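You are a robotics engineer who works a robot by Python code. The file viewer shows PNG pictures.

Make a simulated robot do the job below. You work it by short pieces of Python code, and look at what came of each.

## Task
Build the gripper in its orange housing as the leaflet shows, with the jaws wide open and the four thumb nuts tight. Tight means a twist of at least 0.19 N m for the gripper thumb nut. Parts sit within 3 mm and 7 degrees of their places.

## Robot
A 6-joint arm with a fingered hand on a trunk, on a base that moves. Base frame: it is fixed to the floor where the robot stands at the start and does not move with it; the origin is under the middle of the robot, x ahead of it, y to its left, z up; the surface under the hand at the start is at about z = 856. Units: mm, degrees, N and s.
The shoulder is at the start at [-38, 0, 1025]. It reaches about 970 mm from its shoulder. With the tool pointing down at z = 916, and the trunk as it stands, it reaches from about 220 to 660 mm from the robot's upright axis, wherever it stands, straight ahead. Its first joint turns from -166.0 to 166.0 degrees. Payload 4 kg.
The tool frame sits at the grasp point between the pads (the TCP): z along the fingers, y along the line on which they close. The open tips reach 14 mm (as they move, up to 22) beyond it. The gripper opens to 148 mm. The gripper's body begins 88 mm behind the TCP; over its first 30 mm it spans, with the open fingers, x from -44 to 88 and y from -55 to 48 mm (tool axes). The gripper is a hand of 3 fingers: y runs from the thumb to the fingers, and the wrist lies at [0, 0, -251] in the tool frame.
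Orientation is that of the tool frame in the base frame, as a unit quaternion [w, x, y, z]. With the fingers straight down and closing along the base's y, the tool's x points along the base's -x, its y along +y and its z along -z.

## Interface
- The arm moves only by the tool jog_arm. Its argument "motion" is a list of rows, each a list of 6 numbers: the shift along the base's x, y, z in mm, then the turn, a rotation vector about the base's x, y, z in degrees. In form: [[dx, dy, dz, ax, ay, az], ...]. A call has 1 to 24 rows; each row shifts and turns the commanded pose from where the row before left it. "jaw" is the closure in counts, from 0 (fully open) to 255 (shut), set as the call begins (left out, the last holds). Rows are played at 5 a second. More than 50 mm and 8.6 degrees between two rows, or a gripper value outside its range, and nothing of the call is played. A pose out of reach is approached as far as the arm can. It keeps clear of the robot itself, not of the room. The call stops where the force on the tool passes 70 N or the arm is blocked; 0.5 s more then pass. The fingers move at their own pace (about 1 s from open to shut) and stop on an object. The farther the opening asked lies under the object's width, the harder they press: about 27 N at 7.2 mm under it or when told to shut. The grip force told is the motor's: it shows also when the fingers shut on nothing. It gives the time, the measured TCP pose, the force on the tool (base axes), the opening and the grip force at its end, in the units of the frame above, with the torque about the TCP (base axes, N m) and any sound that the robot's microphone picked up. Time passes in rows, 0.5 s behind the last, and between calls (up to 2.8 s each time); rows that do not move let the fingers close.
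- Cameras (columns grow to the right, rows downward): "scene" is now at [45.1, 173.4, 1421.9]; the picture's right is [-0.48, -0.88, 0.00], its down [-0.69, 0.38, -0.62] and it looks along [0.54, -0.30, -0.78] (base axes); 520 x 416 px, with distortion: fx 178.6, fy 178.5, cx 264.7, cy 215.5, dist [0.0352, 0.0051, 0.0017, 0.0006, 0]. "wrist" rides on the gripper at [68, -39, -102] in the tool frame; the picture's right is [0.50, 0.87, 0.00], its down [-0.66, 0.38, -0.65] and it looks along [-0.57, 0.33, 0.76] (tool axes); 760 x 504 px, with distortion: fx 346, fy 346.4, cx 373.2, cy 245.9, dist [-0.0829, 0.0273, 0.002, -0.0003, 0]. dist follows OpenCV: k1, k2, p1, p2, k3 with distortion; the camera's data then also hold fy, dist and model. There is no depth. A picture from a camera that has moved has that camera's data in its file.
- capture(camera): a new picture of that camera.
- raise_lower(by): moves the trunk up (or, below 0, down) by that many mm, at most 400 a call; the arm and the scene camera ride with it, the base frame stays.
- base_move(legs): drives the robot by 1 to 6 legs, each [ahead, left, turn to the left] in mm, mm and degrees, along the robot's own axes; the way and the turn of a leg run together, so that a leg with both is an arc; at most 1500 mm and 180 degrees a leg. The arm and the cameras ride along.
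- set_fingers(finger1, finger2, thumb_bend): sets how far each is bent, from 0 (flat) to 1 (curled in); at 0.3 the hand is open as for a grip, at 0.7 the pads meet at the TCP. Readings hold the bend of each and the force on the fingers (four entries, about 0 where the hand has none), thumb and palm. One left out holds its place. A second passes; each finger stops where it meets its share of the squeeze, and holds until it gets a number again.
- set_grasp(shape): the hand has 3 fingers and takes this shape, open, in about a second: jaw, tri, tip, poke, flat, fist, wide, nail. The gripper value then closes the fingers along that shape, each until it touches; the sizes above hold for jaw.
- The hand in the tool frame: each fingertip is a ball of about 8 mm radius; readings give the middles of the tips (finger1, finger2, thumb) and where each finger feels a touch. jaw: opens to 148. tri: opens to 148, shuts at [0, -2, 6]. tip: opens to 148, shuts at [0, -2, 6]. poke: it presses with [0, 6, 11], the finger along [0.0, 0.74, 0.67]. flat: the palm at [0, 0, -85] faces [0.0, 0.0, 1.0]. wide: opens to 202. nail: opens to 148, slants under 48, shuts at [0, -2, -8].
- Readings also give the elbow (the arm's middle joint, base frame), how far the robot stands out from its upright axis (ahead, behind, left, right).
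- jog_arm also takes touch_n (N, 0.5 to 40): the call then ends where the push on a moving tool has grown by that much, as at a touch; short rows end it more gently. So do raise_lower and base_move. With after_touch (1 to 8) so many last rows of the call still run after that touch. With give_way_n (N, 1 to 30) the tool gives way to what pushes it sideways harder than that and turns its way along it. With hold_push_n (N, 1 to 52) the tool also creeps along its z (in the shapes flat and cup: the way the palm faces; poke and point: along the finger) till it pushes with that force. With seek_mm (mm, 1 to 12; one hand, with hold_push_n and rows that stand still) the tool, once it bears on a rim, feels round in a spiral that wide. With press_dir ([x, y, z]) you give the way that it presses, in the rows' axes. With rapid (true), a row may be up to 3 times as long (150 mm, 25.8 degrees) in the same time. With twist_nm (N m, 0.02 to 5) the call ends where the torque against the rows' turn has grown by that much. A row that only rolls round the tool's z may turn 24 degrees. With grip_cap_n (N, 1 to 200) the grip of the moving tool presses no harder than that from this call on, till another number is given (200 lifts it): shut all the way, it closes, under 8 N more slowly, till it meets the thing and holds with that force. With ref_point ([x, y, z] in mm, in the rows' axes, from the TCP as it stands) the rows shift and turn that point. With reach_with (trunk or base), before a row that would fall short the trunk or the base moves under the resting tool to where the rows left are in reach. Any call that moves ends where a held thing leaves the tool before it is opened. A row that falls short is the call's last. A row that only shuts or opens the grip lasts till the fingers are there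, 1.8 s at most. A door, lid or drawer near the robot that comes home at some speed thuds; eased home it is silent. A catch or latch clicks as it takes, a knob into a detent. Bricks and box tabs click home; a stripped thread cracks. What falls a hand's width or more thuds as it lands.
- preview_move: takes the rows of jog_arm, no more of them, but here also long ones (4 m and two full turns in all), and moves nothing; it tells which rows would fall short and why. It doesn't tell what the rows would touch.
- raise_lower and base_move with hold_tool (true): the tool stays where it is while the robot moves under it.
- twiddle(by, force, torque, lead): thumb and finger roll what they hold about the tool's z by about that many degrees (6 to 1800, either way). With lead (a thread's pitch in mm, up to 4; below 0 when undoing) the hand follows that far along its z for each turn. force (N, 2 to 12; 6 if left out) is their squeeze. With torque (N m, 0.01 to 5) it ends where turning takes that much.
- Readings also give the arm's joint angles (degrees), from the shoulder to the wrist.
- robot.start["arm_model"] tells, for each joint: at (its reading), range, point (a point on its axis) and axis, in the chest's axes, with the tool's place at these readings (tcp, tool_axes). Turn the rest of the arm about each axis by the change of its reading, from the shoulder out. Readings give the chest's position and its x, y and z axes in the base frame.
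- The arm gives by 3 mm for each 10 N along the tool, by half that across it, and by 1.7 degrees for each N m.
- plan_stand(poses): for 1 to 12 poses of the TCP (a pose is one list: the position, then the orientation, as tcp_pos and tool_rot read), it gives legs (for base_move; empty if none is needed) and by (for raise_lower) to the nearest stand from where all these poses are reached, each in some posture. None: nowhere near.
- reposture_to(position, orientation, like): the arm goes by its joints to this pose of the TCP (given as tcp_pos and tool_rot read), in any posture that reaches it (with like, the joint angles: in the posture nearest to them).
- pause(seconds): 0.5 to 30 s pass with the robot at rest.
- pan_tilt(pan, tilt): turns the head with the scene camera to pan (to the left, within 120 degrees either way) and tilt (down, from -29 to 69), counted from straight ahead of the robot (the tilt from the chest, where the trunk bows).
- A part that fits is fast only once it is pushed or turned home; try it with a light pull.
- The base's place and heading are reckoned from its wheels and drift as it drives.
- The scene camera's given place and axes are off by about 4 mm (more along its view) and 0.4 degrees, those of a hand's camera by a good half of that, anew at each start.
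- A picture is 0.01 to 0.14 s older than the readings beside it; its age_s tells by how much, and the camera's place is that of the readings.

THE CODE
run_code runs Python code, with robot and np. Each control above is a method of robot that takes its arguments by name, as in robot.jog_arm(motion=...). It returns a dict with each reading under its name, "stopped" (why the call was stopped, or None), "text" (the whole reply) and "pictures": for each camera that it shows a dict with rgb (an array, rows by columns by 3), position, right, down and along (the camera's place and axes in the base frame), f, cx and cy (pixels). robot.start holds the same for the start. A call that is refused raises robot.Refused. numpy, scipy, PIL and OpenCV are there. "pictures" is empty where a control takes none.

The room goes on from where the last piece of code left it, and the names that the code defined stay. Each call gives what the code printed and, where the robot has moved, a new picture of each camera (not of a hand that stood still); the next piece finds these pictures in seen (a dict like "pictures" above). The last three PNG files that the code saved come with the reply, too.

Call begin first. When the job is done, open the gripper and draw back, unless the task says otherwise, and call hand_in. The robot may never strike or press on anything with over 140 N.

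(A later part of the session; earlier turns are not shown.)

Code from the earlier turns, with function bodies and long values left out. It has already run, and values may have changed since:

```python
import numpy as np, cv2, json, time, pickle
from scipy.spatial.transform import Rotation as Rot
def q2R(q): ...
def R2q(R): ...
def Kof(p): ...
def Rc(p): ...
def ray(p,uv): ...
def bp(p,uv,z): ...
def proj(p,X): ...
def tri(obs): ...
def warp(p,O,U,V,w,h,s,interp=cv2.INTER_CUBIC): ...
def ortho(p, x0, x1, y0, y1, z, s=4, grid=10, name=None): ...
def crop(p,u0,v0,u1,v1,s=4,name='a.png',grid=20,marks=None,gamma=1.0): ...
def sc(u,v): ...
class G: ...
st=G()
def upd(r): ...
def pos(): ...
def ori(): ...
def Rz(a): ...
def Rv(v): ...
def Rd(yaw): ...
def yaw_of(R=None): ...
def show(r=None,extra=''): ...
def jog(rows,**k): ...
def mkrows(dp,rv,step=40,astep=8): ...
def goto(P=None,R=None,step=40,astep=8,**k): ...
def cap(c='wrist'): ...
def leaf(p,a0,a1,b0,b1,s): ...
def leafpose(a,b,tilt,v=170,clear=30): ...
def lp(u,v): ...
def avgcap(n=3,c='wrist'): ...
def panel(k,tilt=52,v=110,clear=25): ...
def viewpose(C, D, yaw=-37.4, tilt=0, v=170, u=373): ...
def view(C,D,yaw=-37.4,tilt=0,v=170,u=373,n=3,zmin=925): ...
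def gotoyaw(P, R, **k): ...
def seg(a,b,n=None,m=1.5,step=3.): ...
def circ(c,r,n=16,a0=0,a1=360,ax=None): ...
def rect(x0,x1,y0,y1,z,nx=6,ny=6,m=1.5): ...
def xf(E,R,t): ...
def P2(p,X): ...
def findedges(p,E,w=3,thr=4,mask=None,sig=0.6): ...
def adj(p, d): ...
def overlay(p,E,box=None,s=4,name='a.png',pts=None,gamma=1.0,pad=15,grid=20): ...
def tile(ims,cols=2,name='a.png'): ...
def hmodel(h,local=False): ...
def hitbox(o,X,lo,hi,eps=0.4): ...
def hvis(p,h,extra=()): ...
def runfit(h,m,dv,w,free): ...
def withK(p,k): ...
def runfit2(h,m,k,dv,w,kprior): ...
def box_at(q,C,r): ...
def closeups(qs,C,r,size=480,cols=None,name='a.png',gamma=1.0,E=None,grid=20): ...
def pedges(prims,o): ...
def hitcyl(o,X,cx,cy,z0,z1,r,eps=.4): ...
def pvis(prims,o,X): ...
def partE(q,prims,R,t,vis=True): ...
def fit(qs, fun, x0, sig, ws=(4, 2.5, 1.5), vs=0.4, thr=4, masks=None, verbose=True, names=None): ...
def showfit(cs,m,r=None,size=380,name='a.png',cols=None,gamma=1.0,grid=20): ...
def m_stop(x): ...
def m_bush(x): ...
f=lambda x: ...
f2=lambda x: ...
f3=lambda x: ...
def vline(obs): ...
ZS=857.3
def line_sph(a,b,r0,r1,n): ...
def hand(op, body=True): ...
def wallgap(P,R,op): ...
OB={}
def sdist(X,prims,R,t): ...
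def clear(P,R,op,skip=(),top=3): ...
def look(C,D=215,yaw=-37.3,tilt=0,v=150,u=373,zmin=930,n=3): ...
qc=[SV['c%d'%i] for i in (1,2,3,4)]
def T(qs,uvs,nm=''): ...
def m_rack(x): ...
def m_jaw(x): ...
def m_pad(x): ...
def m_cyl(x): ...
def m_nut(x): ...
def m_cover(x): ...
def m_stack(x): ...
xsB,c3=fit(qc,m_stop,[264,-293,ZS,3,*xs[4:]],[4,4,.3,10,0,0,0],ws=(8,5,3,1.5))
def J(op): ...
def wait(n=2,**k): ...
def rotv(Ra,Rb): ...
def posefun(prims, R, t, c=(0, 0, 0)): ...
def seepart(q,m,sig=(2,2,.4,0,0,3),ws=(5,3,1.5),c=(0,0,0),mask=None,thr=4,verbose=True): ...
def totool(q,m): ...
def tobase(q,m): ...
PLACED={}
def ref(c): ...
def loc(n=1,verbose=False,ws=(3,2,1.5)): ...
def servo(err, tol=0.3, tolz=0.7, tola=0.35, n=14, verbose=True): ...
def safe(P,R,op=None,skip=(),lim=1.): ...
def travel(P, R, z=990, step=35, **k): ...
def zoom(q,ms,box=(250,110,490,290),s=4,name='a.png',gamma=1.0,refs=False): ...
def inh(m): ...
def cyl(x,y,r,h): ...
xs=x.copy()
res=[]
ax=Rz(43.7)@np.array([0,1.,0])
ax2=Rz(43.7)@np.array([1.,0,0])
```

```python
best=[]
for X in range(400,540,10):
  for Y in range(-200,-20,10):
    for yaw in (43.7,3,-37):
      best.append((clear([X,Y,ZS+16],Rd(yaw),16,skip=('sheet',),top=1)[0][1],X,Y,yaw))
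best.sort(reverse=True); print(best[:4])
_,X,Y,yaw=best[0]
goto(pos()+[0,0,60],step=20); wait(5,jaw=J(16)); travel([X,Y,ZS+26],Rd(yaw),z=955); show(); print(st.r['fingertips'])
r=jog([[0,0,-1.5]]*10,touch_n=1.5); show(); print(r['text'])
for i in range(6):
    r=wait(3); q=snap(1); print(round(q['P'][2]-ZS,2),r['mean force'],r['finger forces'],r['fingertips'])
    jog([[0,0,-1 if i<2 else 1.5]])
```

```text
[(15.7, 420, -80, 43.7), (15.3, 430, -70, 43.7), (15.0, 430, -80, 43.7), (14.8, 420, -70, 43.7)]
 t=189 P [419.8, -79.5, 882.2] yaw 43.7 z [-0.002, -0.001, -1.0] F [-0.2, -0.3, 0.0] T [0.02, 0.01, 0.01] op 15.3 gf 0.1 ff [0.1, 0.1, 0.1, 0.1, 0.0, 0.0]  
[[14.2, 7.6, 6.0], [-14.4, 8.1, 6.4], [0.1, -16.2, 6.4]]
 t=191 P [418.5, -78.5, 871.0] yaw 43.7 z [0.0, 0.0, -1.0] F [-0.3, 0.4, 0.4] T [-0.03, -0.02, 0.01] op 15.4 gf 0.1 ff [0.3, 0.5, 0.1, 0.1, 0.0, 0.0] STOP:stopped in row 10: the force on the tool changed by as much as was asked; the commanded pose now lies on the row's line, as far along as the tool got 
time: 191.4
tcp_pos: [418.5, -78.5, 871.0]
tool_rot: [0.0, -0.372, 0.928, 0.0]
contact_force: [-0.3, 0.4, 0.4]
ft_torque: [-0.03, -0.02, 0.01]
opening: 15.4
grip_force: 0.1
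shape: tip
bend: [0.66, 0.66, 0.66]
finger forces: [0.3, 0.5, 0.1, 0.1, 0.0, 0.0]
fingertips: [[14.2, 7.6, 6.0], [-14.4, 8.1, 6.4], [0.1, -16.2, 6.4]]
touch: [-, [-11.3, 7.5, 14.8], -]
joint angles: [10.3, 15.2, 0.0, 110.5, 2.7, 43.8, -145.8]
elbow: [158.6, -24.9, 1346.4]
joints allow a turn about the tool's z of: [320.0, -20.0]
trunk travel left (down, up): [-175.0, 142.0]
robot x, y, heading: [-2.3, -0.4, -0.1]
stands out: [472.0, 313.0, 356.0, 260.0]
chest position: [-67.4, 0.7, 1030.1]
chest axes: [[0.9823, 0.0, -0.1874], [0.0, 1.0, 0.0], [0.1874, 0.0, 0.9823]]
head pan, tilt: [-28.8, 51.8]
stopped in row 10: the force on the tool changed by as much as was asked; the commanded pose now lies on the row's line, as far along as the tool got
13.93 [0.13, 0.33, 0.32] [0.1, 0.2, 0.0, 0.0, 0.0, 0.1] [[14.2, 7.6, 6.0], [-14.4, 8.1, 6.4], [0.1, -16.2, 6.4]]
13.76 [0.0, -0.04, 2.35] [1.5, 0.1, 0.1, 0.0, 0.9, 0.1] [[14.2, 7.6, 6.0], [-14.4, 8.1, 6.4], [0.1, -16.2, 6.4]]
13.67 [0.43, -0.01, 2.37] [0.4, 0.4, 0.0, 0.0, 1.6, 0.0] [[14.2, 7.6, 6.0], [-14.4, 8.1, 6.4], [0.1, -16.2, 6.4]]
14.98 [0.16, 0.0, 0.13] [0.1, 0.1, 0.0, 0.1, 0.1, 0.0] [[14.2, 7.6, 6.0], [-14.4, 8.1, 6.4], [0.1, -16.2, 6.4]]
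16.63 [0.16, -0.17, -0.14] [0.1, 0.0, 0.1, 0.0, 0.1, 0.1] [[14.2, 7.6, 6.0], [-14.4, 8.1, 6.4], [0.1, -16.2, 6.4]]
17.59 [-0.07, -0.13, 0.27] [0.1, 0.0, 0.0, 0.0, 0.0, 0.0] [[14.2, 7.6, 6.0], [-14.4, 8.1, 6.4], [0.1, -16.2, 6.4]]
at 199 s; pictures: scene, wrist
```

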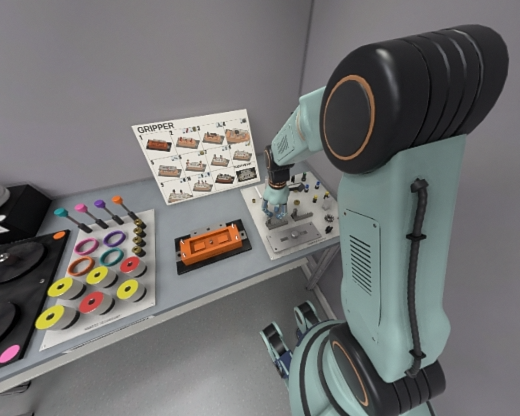

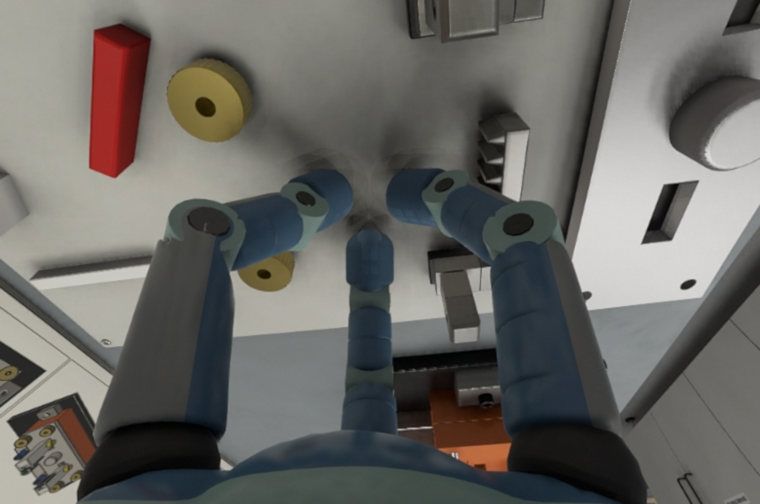

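```python
src=open('lib8.py').read().replace("tip=f(19.3+d,7)","tip=f(17+d,6)").replace("line_sph(tip,f(27+d*.92,-3.5),10.3,10.5,4)","line_sph(tip,f(27+d*.92,-3.5),8,10.5,4)").replace("OB={}\n","")
open('lib8.py','w').write(src); exec(src)
def grasp_pose(m,Rrel,crel,ctool):
    # tool axes in the part's frame; the part's point crel comes to the tool's point ctool
    R=m[1]@Rrel; return m[2]+m[1]@np.array(crel,float)-R@np.array(ctool,float),R
Rrel=Rv([-1.5,-2,0])@Rd(184)
P,R=grasp_pose(OB['stopA'],Rrel,[7,0,14],[0,-5,6]); print(clear(P,R,29,top=5))
goto(pos()+[0,0,80],step=20); wait(4,jaw=J(29)); travel(P+[0,0,50],R,z=970); goto(P+[0,0,20],R,step=6,touch_n=2); show()
q=snap(2); m=seepart(q,OB['stopA'],sig=(2,2,.4,0,0,2)); print(totool(q,m)[2])
zoom(q,[m,OB['nut2'],OB['jawA']],box=(150,60,600,330),s=3)
```

```text
[('stopA', 2.8), ('jawA', 3.0), ('nut2', 3.3), ('sheet', 5.5), ('bar2', 19.6)]
 t=210 P [499.8, -141.7, 898.9] yaw -132.8 z [0.04, 0.004, -0.999] F [0.2, -0.7, -0.3] T [-0.02, -0.02, 0.02] op 28.6 gf 0.1 ff [0.0, 0.0, 0.1, 0.1, 0.0, 0.0]  
  fit  [-0.17  0.1   0.51  0.    0.   -0.07] +- [0.06 0.15 0.31 0.   0.   0.13] n=47 in=41 med=0.11
[-9.43 -7.35 40.47]
at 210 s; pictures: scene, wrist, a.png
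```

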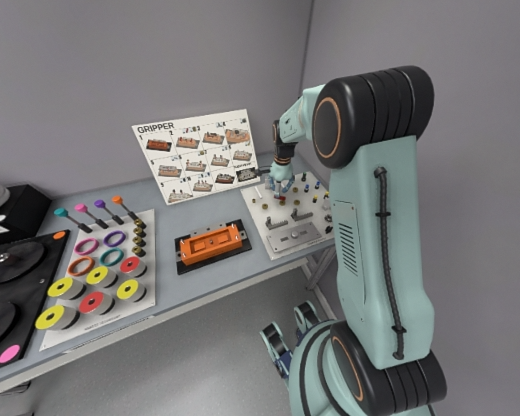

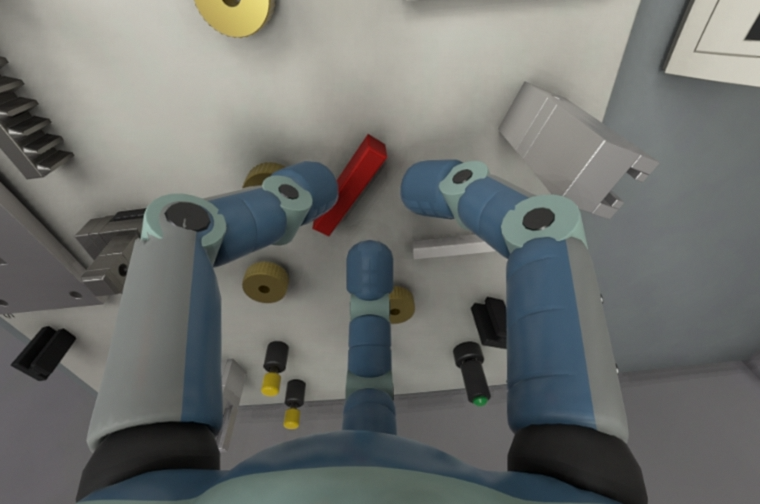

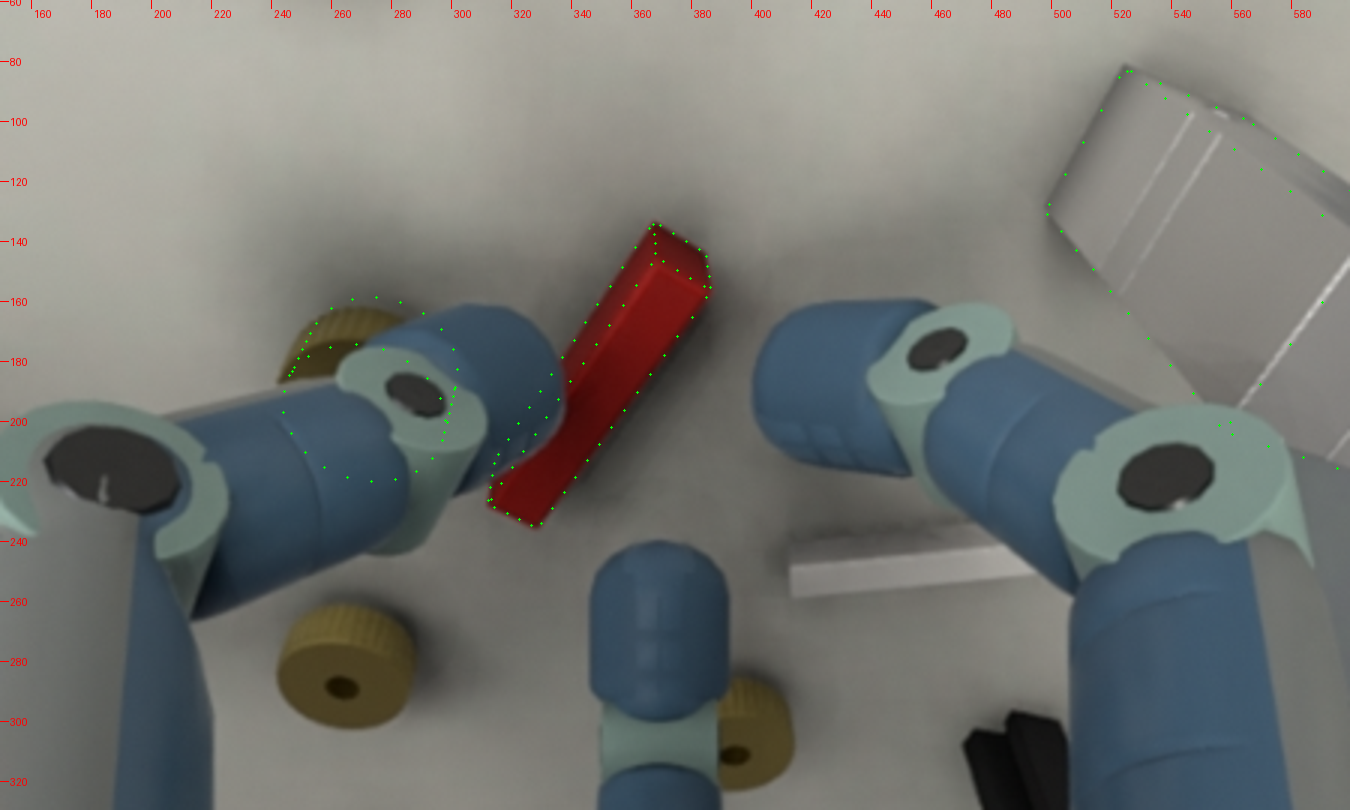

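```python
lib10=r'''
def part_err(key,Rrel,crel,ctool,up=0,sig=(2,2,.4,0,0,2),ws=(4,2.5,1.5),thr=4,mask=None):
    def err():
        q=snap(1); m=seepart(q,OB[key],sig=sig,ws=ws,verbose=False,thr=thr,mask=mask(q) if mask else None); st.q=q; st.m=m
        P,R=grasp_pose(m,Rrel,crel,ctool); return P+[0,0,up]-q['P'],rotv(R,q['R'])
    return err
def info():
    r=st.r; print('   tips',r['fingertips'],'touch',r.get('touch'),'op',r['opening'],'gf',r['grip_force'],'ff',r['finger forces'],'F',r.get('mean force',r['contact_force']))
'''
open('lib10.py','w').write(lib10); exec(lib10)
e=servo(part_err('stopA',Rrel,[7,0,14],[0,-5,6],up=20),tol=.6,tolz=1,tola=.6)
jog([[0,0,-2]]*5,touch_n=1.5); show(); q1=snap(1)
e=servo(part_err('stopA',Rrel,[7,0,14],[0,-5,6],up=9),tol=.6,tolz=1,tola=.6)
jog([[0,0,-1.5]]*6,touch_n=1.5); show(); info()
e=servo(part_err('stopA',Rrel,[7,0,14],[0,-5,6],up=0),tol=.6,tolz=.5,tola=.6)
q=st.q; print(totool(q,st.m)[2]); zoom(q,[st.m,OB['nut2'],OB['jawA']],box=(150,60,700,330),s=2.5)
```

```text
servo [1.73, 0.91, 0.75, 0.65, 0.52] left [ 0.07 -0.52  0.6   0.23  0.31 -0.15]
 t=213 P [498.5, -144.3, 886.9] yaw -132.1 z [0.047, 0.001, -0.999] F [0.0, -0.2, -0.8] T [0.03, 0.01, -0.01] op 28.6 gf 0.0 ff [0.1, 0.0, 0.1, 0.0, 0.1, 0.0]  
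  servo [0.59] left [ 0.14  0.57 -0.06  0.22  0.22 -0.2 ]
 t=215 P [498.2, -144.2, 877.3] yaw -132.1 z [0.047, 0.001, -0.999] F [1.1, -0.7, 0.7] T [0.0, -0.01, -0.01] op 28.6 gf 0.1 ff [0.1, 0.0, 0.0, 0.0, 0.0, 0.0]  
   tips [[19.0, 11.1, 5.3], [-19.4, 10.9, 5.8], [-0.2, -22.2, 5.9]] touch None op 28.6 gf 0.1 ff [0.1, 0.0, 0.0, 0.0, 0.0, 0.0] F [1.1, -0.7, 0.7]
  servo [0.63, 0.43] left [-0.13 -0.4  -0.25 -0.01 -0.1   0.25]
[-7.84 -5.65 20.  ]
at 215 s; pictures: scene, wrist, a.png
```

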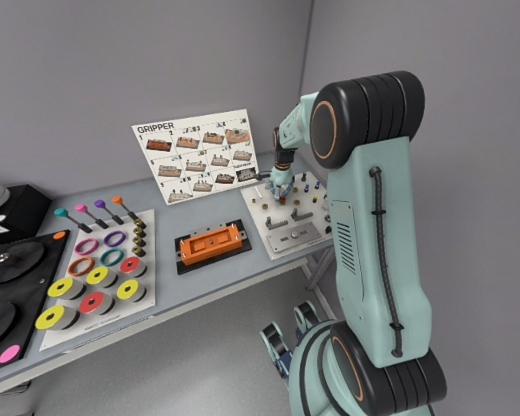

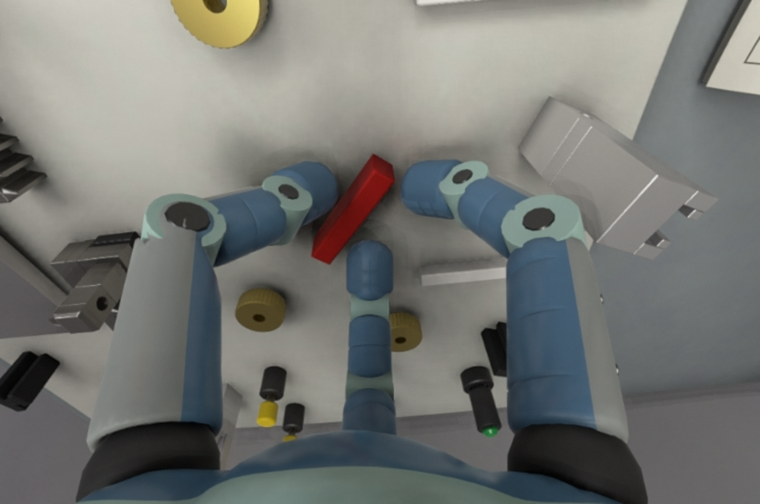

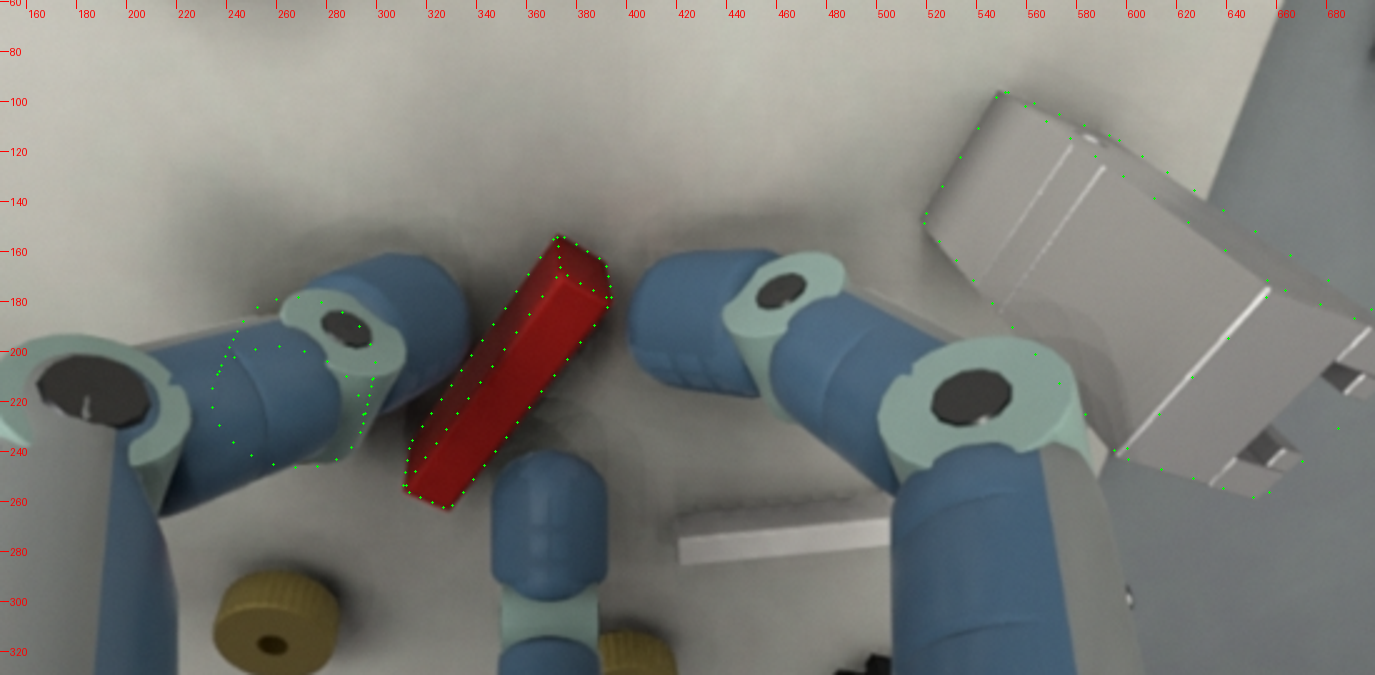

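```python
m0=st.m
r=wait(1,jaw=255,grip_cap_n=6); show(); info()
r=wait(4); show(); info()
q=snap(2); m=seepart(q,m0,sig=(3,3,1,5,2,5),c=(0,0,6)); mt=totool(q,m); print(mt[2],rotv(mt[1],Rd(180).T),inh(m))
zoom(q,[m],box=(280,130,470,290),s=5)
```

```text
t=216 P [498.3, -142.2, 877.9] yaw -132.7 z [0.041, 0.005, -0.999] F [0.2, -0.2, 1.2] T [-0.01, -0.01, -0.01] op 8.1 gf 1.2 ff [1.3, 1.0, 0.0, 0.1, 1.7, 0.0]  
   tips [[8.3, 5.5, 6.7], [-9.1, 6.5, 7.0], [0.3, -17.3, 6.8]] touch [[8.9, -1.1, 7.8], [-9.1, -0.6, 7.6], [-1.0, -9.8, 8.5]] op 8.1 gf 1.2 ff [1.3, 1.0, 0.0, 0.1, 1.7, 0.0] F [0.02, 0.06, 0.2]
 t=217 P [498.1, -142.0, 877.6] yaw -132.7 z [0.041, 0.005, -0.999] F [-0.5, -0.3, -0.1] T [0.02, 0.02, 0.01] op 9.1 gf 5.3 ff [5.2, 5.2, 0.0, 0.1, 5.8, 0.0]  
   tips [[6.1, 4.2, 5.6], [-6.0, 5.2, 5.0], [-0.7, -15.3, 6.4]] touch [[2.7, 1.9, 6.4], [-3.2, 1.2, 6.9], [-0.3, -11.5, 8.2]] op 9.1 gf 5.3 ff [5.2, 5.2, 0.0, 0.1, 5.8, 0.0] F [0.13, -0.12, 0.15]
  fit  [-0.57  0.37  0.46 -1.77 -0.82  3.13] +- [0.08 0.27 0.46 0.58 0.53 0.18] n=33 in=28 med=0.10
[-7.89 -6.14 19.57] [-0.27 -2.52  0.59] h [ 129.17 -315.11  -44.47] yaw 54.02 tilt [-1.08  1.62]
at 217 s; pictures: scene, wrist, a.png
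```

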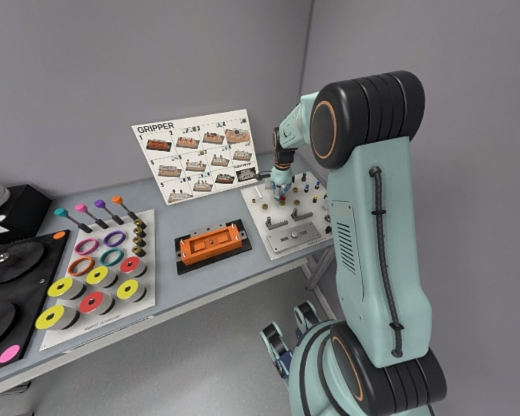

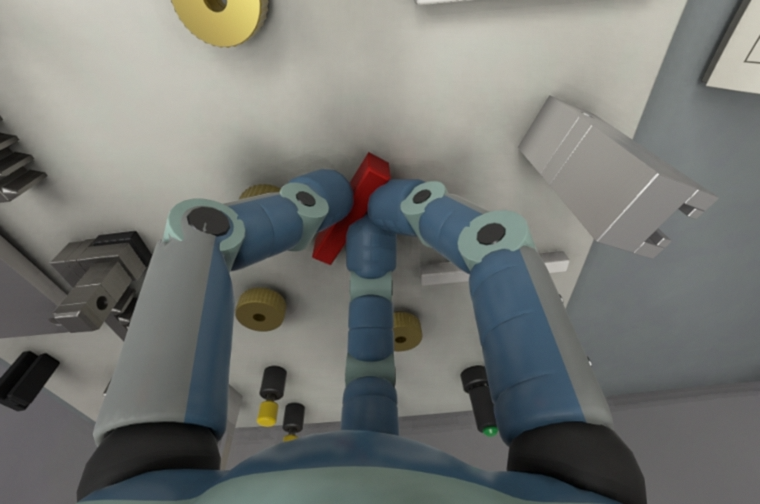

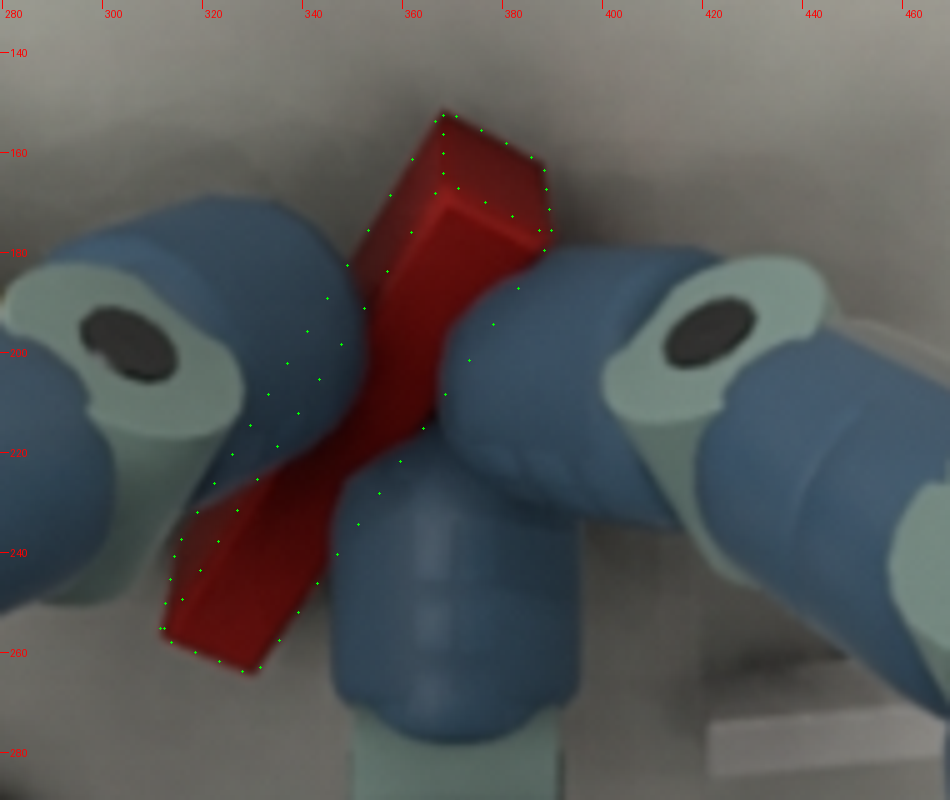

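```python
st.held=mt; del OB['stopA']
jog([[0,0,3]]*3+[[0,0,8]]*4); show(); info()
lib11=r'''
def tool_for(Rp,tp,mt=None):
    mt=mt or st.held; R=Rp@mt[1].T; return np.array(tp,float)-R@mt[2],R
def seeheld(q,sig=(1,1,.5,2,2,2),c=(0,0,6),ws=(3,2,1.5),verbose=True,thr=4,mask=None):
    m=seepart(q,tobase(q,st.held),sig=sig,c=c,ws=ws,verbose=verbose,thr=thr,mask=mask); st.held=totool(q,m); return m
def place_err(Rp,tp):
    def err():
        q=loc(); st.q=q; P,R=tool_for(Rp,tp); return P-q['P'],rotv(R,q['R'])
    return err
def where(n=1,**k):
    q=loc(n); st.q=q; m=tobase(q,st.held); print('   held by arm',inh(m),q.get('fit'))
    m=seepart(q,m,**dict(dict(sig=(1,1,.4,2,2,2),ws=(3,2,1.5),c=(0,0,6),verbose=False),**k)); print('   held as seen',inh(m)); st.m=m; return q,m
'''
open('lib11.py','w').write(lib11); exec(lib11)
Rp=Rz(TH+180)
P,R=tool_for(Rp,h2b([0,-61,25])); print(yaw_of(R),clear(P-[0,0,30],R,14))
travel(P,R,z=985); show(); info()
q=loc(2,True); m=seeheld(q); print(inh(m),st.held[2])
zoom(q,[m],box=(200,40,560,320),s=3.5,refs=True)
```

```text
t=219 P [498.4, -142.8, 919.2] yaw -132.7 z [0.041, 0.005, -0.999] F [-0.5, 0.2, -0.4] T [0.0, 0.05, 0.0] op 9.1 gf 5.7 ff [5.4, 5.1, 0.0, 0.0, 5.7, 0.0]  
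   tips [[6.1, 4.2, 5.6], [-6.0, 5.2, 5.0], [-0.7, -15.3, 6.4]] touch [[3.4, 1.2, 7.1], [-4.3, 0.8, 7.7], [-0.2, -11.1, 8.7]] op 9.1 gf 5.7 ff [5.4, 5.1, 0.0, 0.0, 5.7, 0.0] F [-0.5, 0.2, -0.4]
-6.7453536734119055 [('housing', 0.9), ('studs', 5.3), ('sheet', 45.7)]
 t=225 P [387.7, 131.7, 947.1] yaw -6.8 z [-0.044, 0.005, -0.999] F [0.8, -0.1, 0.1] T [0.01, 0.0, 0.0] op 9.0 gf 5.9 ff [0.0, 0.0, 0.1, 0.0, 5.4, 0.0]  
   tips [[5.5, 5.2, 4.8], [-4.7, 4.0, 4.6], [-0.7, -15.3, 6.4]] touch [None, None, [-0.2, -11.3, 8.7]] op 9.0 gf 5.9 ff [0.0, 0.0, 0.1, 0.0, 5.4, 0.0] F [0.31, 0.05, -0.31]
  loc n=153 in=122 med=0.19 d [ 0.   -0.03 -0.03 -0.29  0.42  0.1 ] P_h [ -6.07 -54.6   44.7 ] yaw_h 0.52 z [-0.0434, 0.0066, -0.999]
  fit  [-0.8   0.3  -0.31  1.91  0.12  0.02] +- [0.21 0.09 0.38 0.56 0.56 0.16] n=30 in=22 med=0.16
h [  0.14 -60.26  24.49] yaw 179.94 tilt [ 0.36 -2.22] [-7.04 -5.75 19.91]
at 225 s; pictures: scene, wrist, a.png
```

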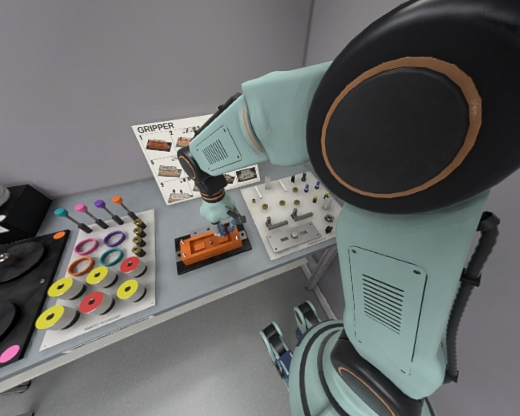

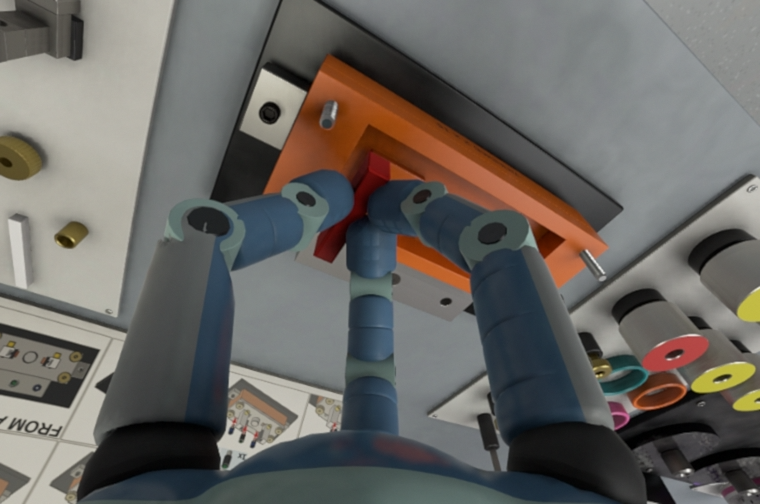

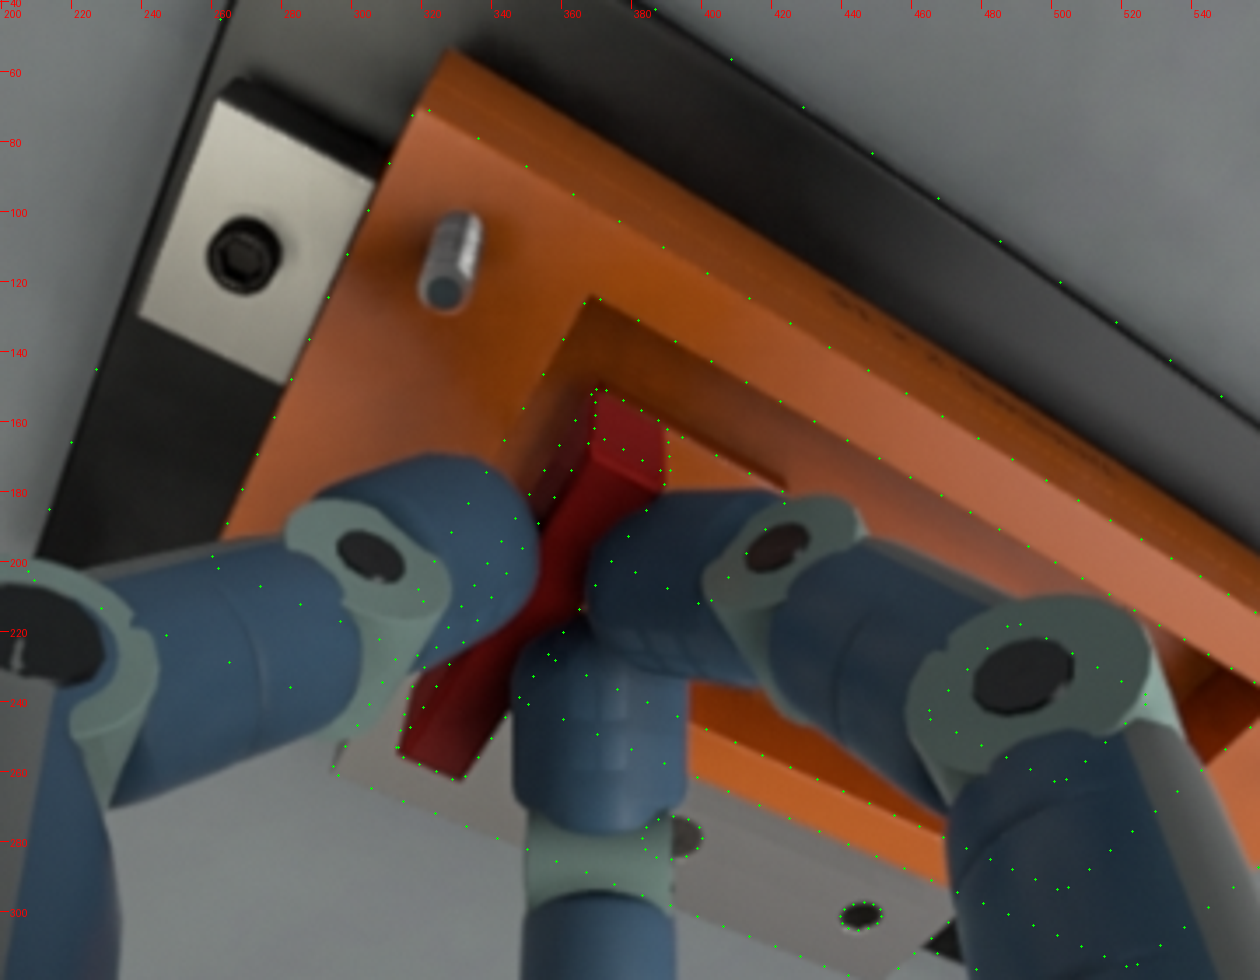

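```python
def bevbox(a,b,h,r):
    # edges of a rounded box, as seen at about 45 degrees
    k=.293*r; E=[]
    for sy in (1,-1):
        for z in (k,h-k): E.append(seg([-a+r,sy*(b-k),z],[a-r,sy*(b-k),z],12,.5))
    for sx in (1,-1):
        for z in (k,h-k): E.append(seg([sx*(a-k),-b+r,z],[sx*(a-k),b-r,z],4,.5))
        for sy in (1,-1): E.append(seg([sx*(a-k),sy*(b-k),r],[sx*(a-k),sy*(b-k),h-r],4,.5))
    return np.vstack(E)
ims=closeups(qc,xsB[:3]+[0,0,7],30,480,name=None,gamma=.55,grid=10)
ims.append(crop(q,340,135,410,205,480/70,None,grid=10,gamma=.55)); ims.append(crop(q1,335,125,405,195,480/70,None,grid=10,gamma=.55))
tile(ims,3)
```

```text
at 225 s; pictures: a.png
```

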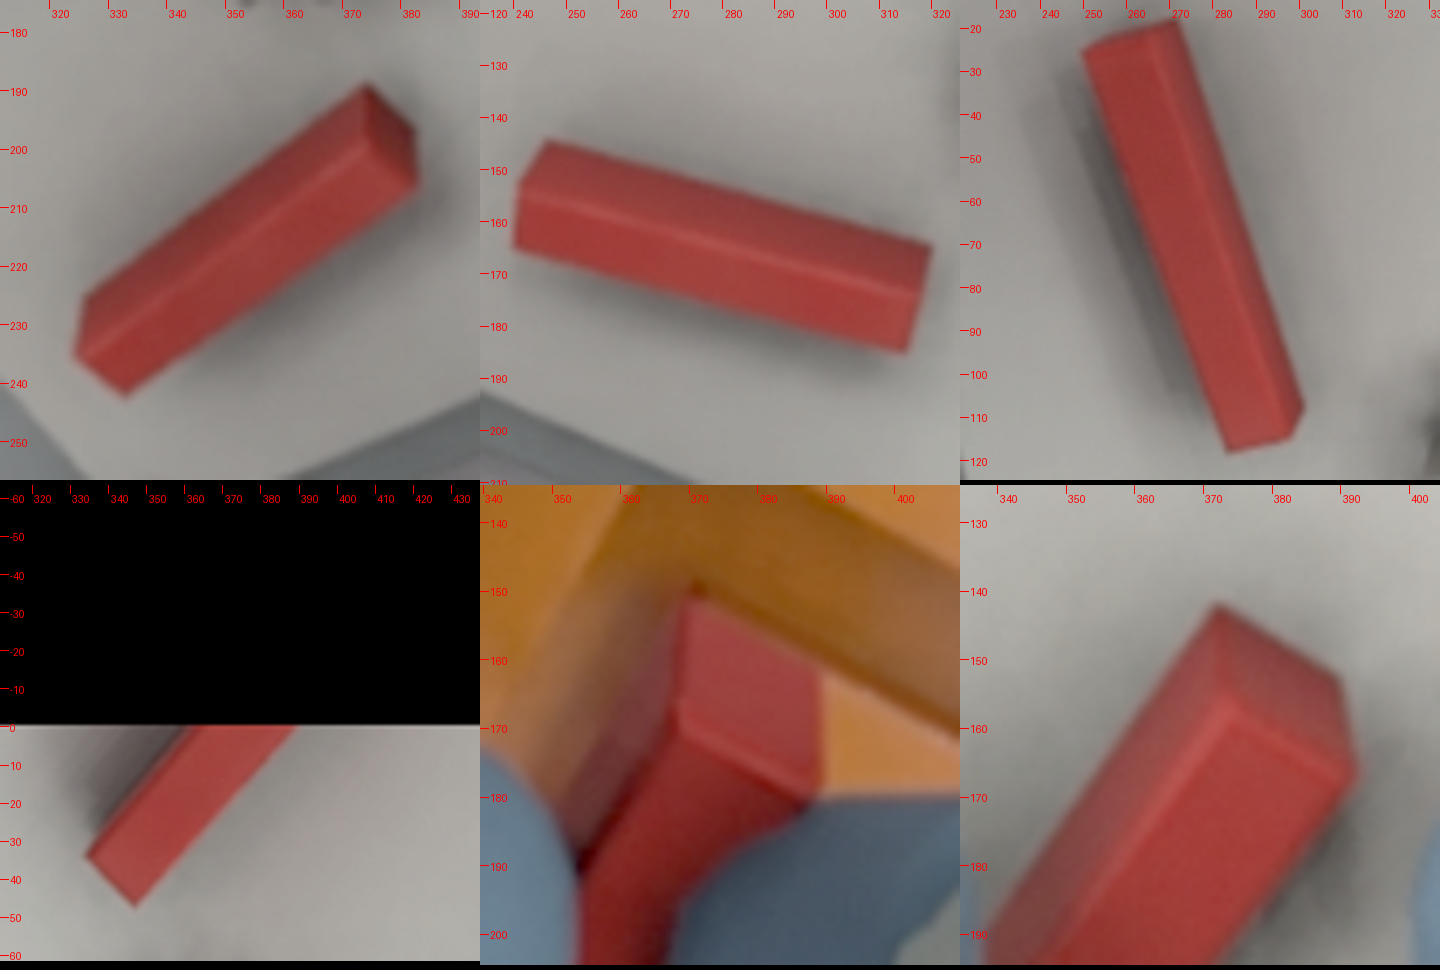

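```python
Rp=Rv(RH[:,0]*0)@Rz(TH+180)
st.held=totool(q,m)
# average the two tilt estimates
st.held=(mt[0],Rot.from_matrix([mt[1],st.held[1]]).mean().as_matrix(),(mt[2]+st.held[2])/2)
P,R=tool_for(Rp,h2b([0,-59.5,4])); goto(P,R,step=4,touch_n=2); show()
e=servo(place_err(Rp,h2b([0,-59.7,3])),tol=.4); q,m=where()
r=jog([[0,0,-1]]*9,touch_n=1.5); show(); info(); q,m=where(2)
zoom(q,[m],box=(280,120,470,290),s=5,gamma=.7)
```

```text
t=226 P [388.1, 133.3, 926.9] yaw -6.9 z [-0.047, -0.013, -0.999] F [-0.6, -0.9, -0.2] T [0.01, 0.01, 0.01] op 9.0 gf 6.0 ff [0.0, 0.1, 0.1, 0.0, 5.3, 0.0]  
  servo [0.64, 0.49, 0.41, 0.69, 0.92, 1.19, 0.74, 0.51, 0.32] left [ 0.32 -0.01 -0.44 -0.05 -0.11  0.04]
   held by arm h [ -0.37 -59.73   3.42] yaw 179.96 tilt [ 0.11 -0.04] (160, 133, 0.16595152166218524)
   held as seen h [ -0.62 -59.32   3.25] yaw -179.89 tilt [ 1.65 -1.63]
 t=232 P [388.3, 132.1, 919.0] yaw -6.8 z [-0.045, -0.015, -0.999] F [-0.5, 0.6, 1.2] T [0.03, -0.01, 0.01] op 9.0 gf 6.3 ff [0.0, 0.1, 0.1, 0.0, 5.1, 0.0]  
   tips [[5.5, 5.2, 4.8], [-4.7, 4.0, 4.6], [-0.7, -15.3, 6.4]] touch [None, None, [-0.5, -10.7, 7.8]] op 9.0 gf 6.3 ff [0.0, 0.1, 0.1, 0.0, 5.1, 0.0] F [-0.5, 0.6, 1.2]
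   held by arm h [ -0.27 -60.21  -5.26] yaw 179.96 tilt [ 0.12 -0.04] (156, 133, 0.15944011404668473)
   held as seen h [ -0.21 -60.3   -5.19] yaw -178.63 tilt [ 4.24 -0.9 ]
at 232 s; pictures: scene, wrist, a.png
```

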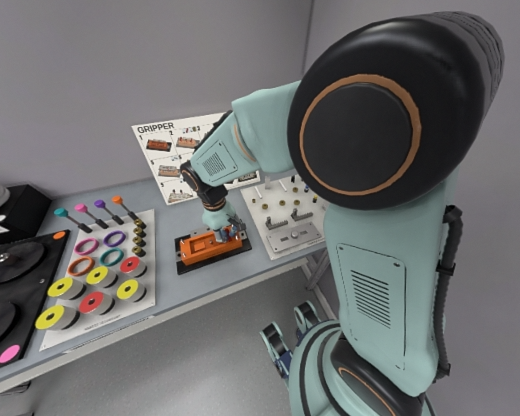

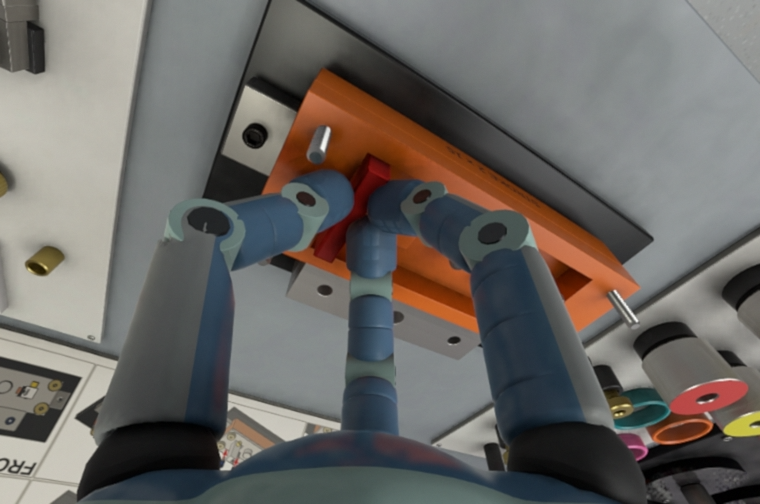

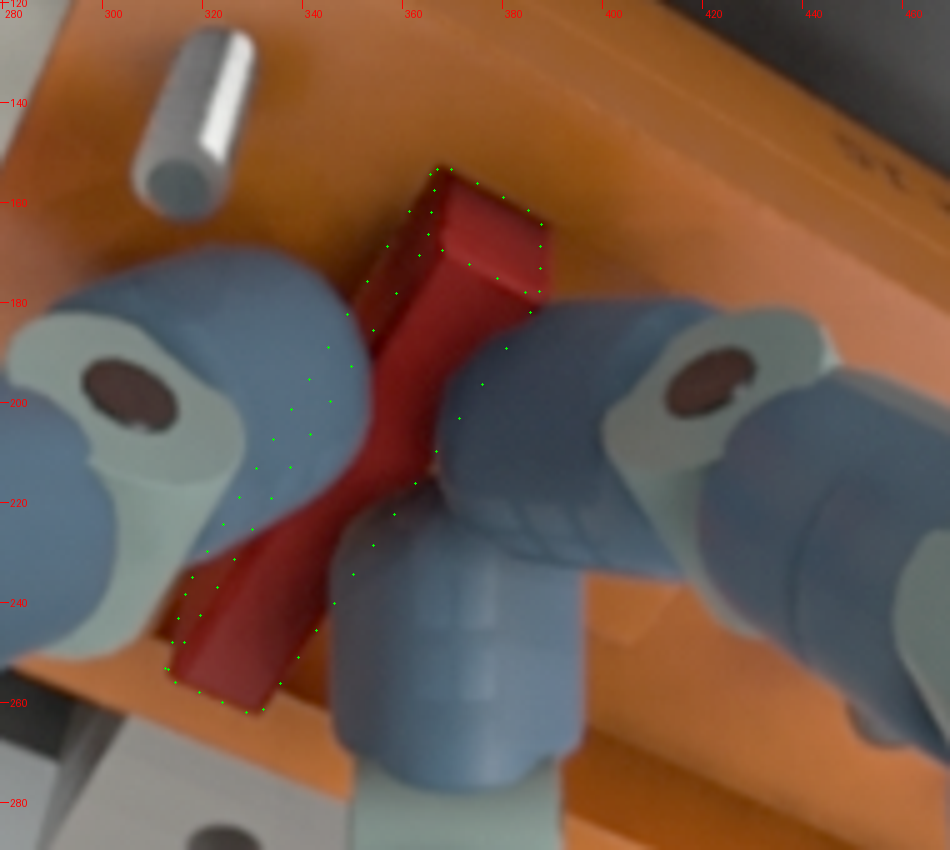

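```python
def Fh(n=4):
    r=wait(n); return np.array(r['mean force'])@RH
F0=Fh(6); print(F0)
for i in range(6):
    jog([RH@np.array([0,-.45,0])]); F=Fh(5); q=loc(); mm=tobase(q,st.held); print(F,inh(mm))
    if F[1]-F0[1]>.6 or b2h(mm[2])[1]<-61.6: break
q,m=where(); zoom(q,[m],box=(280,120,470,290),s=4,gamma=.7)
```

```text
[-0.01 -0.02 -0.16]
[0.15 0.13 0.79] h [ -0.22 -60.13  -5.41] yaw 179.95 tilt [ 0.08 -0.02]
[0.34 0.24 1.07] h [ -0.21 -60.14  -5.42] yaw 179.96 tilt [ 0.09 -0.03]
[0.6  0.63 2.52] h [ -0.44 -60.9   -5.63] yaw 179.97 tilt [ 0.06 -0.02]
   held by arm h [ -0.44 -60.9   -5.62] yaw 179.98 tilt [ 0.06 -0.01] (158, 136, 0.17166448265276124)
   held as seen h [ -0.18 -61.1   -5.86] yaw 178.88 tilt [4.08 1.08]
at 238 s; pictures: scene, wrist, a.png
```

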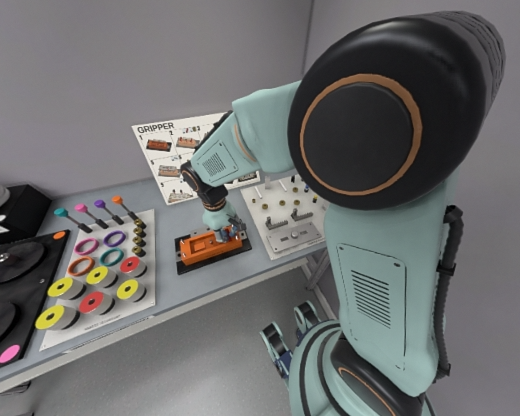

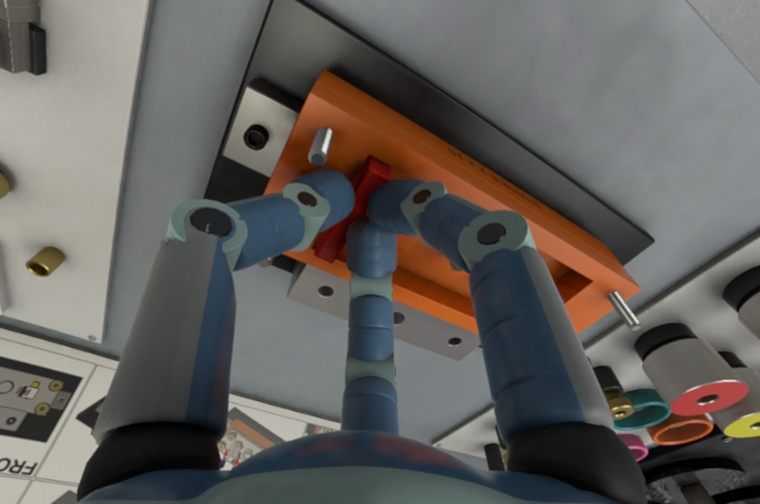

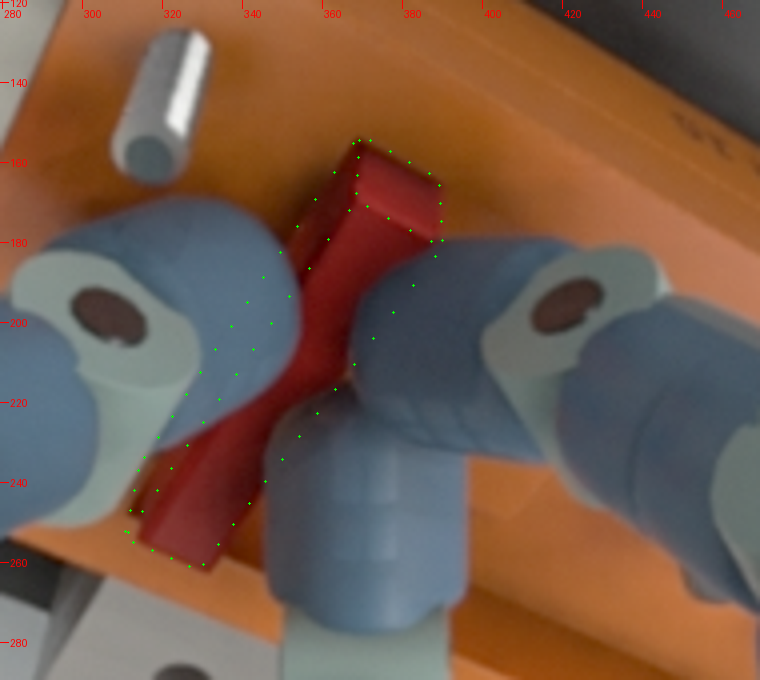

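```python
jog([[0,0,1.0]]); e=servo(place_err(Rp,h2b([-.2,-61.2,-4.6])),tol=.3,tolz=.6); print(Fh())
r=wait(3,jaw=J(24)); show(); st.held=None
jog([[0,0,6]]*4); wait(2,jaw=J(60)); q=loc(2,True)
m=(OB['stopB'][0],Rp,h2b([0,-61.1,-15.3]))
zoom(q,[m],box=(280,90,470,260),s=5,gamma=.7)
```

```text
servo [0.41, 0.33, 0.96, 0.46, 0.45, 0.47, 0.47, 0.42, 0.2] left [-0.16 -0.12  0.49  0.28  0.02  0.01]
[ 0.15  0.16 -0.18]
 t=245 P [388.8, 130.5, 917.0] yaw -6.9 z [-0.043, -0.021, -0.999] F [-0.2, 0.3, -0.1] T [-0.01, -0.02, 0.03] op 25.0 gf 0.1 ff [0.0, 0.0, 0.0, 0.0, 0.0, 0.0]  
  loc n=194 in=154 med=0.20 d [ 0.03 -0.03  0.   -0.26  0.07  0.37] P_h [ -7.1  -55.36  38.72] yaw_h 0.50 z [-0.0429, -0.0211, -0.9989]
at 247 s; pictures: scene, wrist, a.png
```

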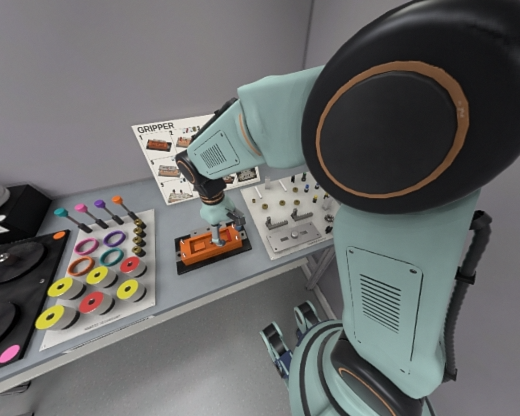

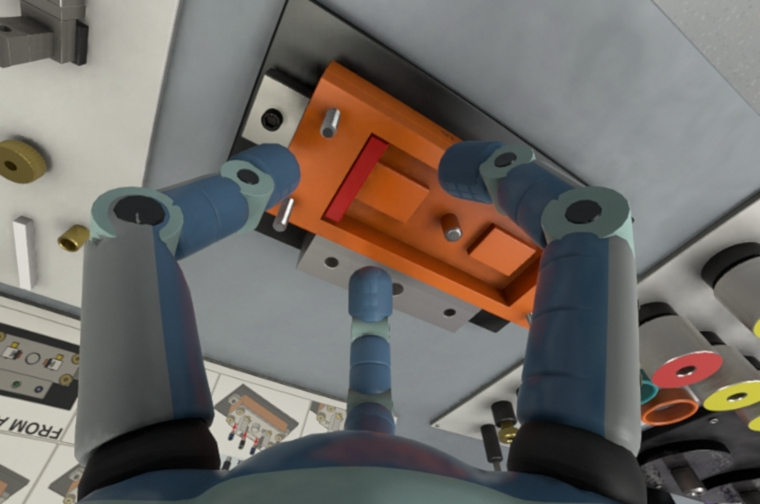

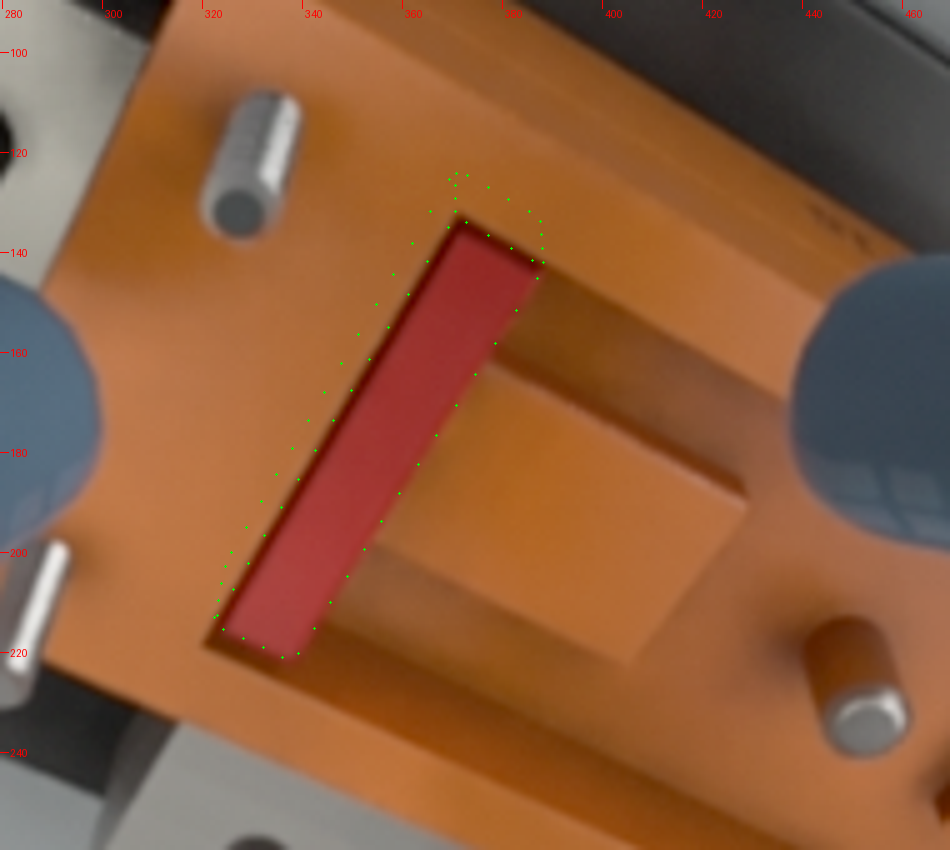

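```python
PLACED['stopA']=m
Rrel=Rv([-4.5,0,0])@Rd(180); crel=[0,0,14.6]; ct=[0,-5.8,6]
P,R=grasp_pose(OB['stopB'],Rrel,crel,ct); print(R[:,2],clear(P,R,30,top=5))
wait(3,jaw=J(30))
travel([330,-150,990],Rd(-175.6),z=990); travel(P+[0,0,55],R,z=975); show(); print(st.r['elbow'],st.r['joint angles'])
q=snap(2); m=seepart(q,OB['stopB'],sig=(2,2,.4,0,0,2))
zoom(q,[m,OB['pinion']],box=(220,60,520,280),s=3)
```

```text
[ 0.01 -0.08 -1.  ] [('stopB', 4.5), ('sheet', 5.3), ('wall', 10.2), ('pinion', 14.5), ('padB', 19.4)]
 t=258 P [264.9, -298.3, 932.9] yaw -176.0 z [0.009, -0.084, -0.996] F [-0.3, -0.1, 0.1] T [-0.05, 0.03, 0.0] op 30.2 gf 0.1 ff [0.0, 0.0, 0.1, 0.0, 0.0, 0.0]  
[79.8, -52.3, 1374.4] [46.2, 5.8, 0.0, 117.3, 6.6, 45.9, 36.2]
  fit  [-0.85  1.25  0.05  0.    0.   -0.08] +- [0.12 0.1  0.37 0.   0.   0.14] n=54 in=49 med=0.09
at 258 s; pictures: scene, wrist, a.png
```

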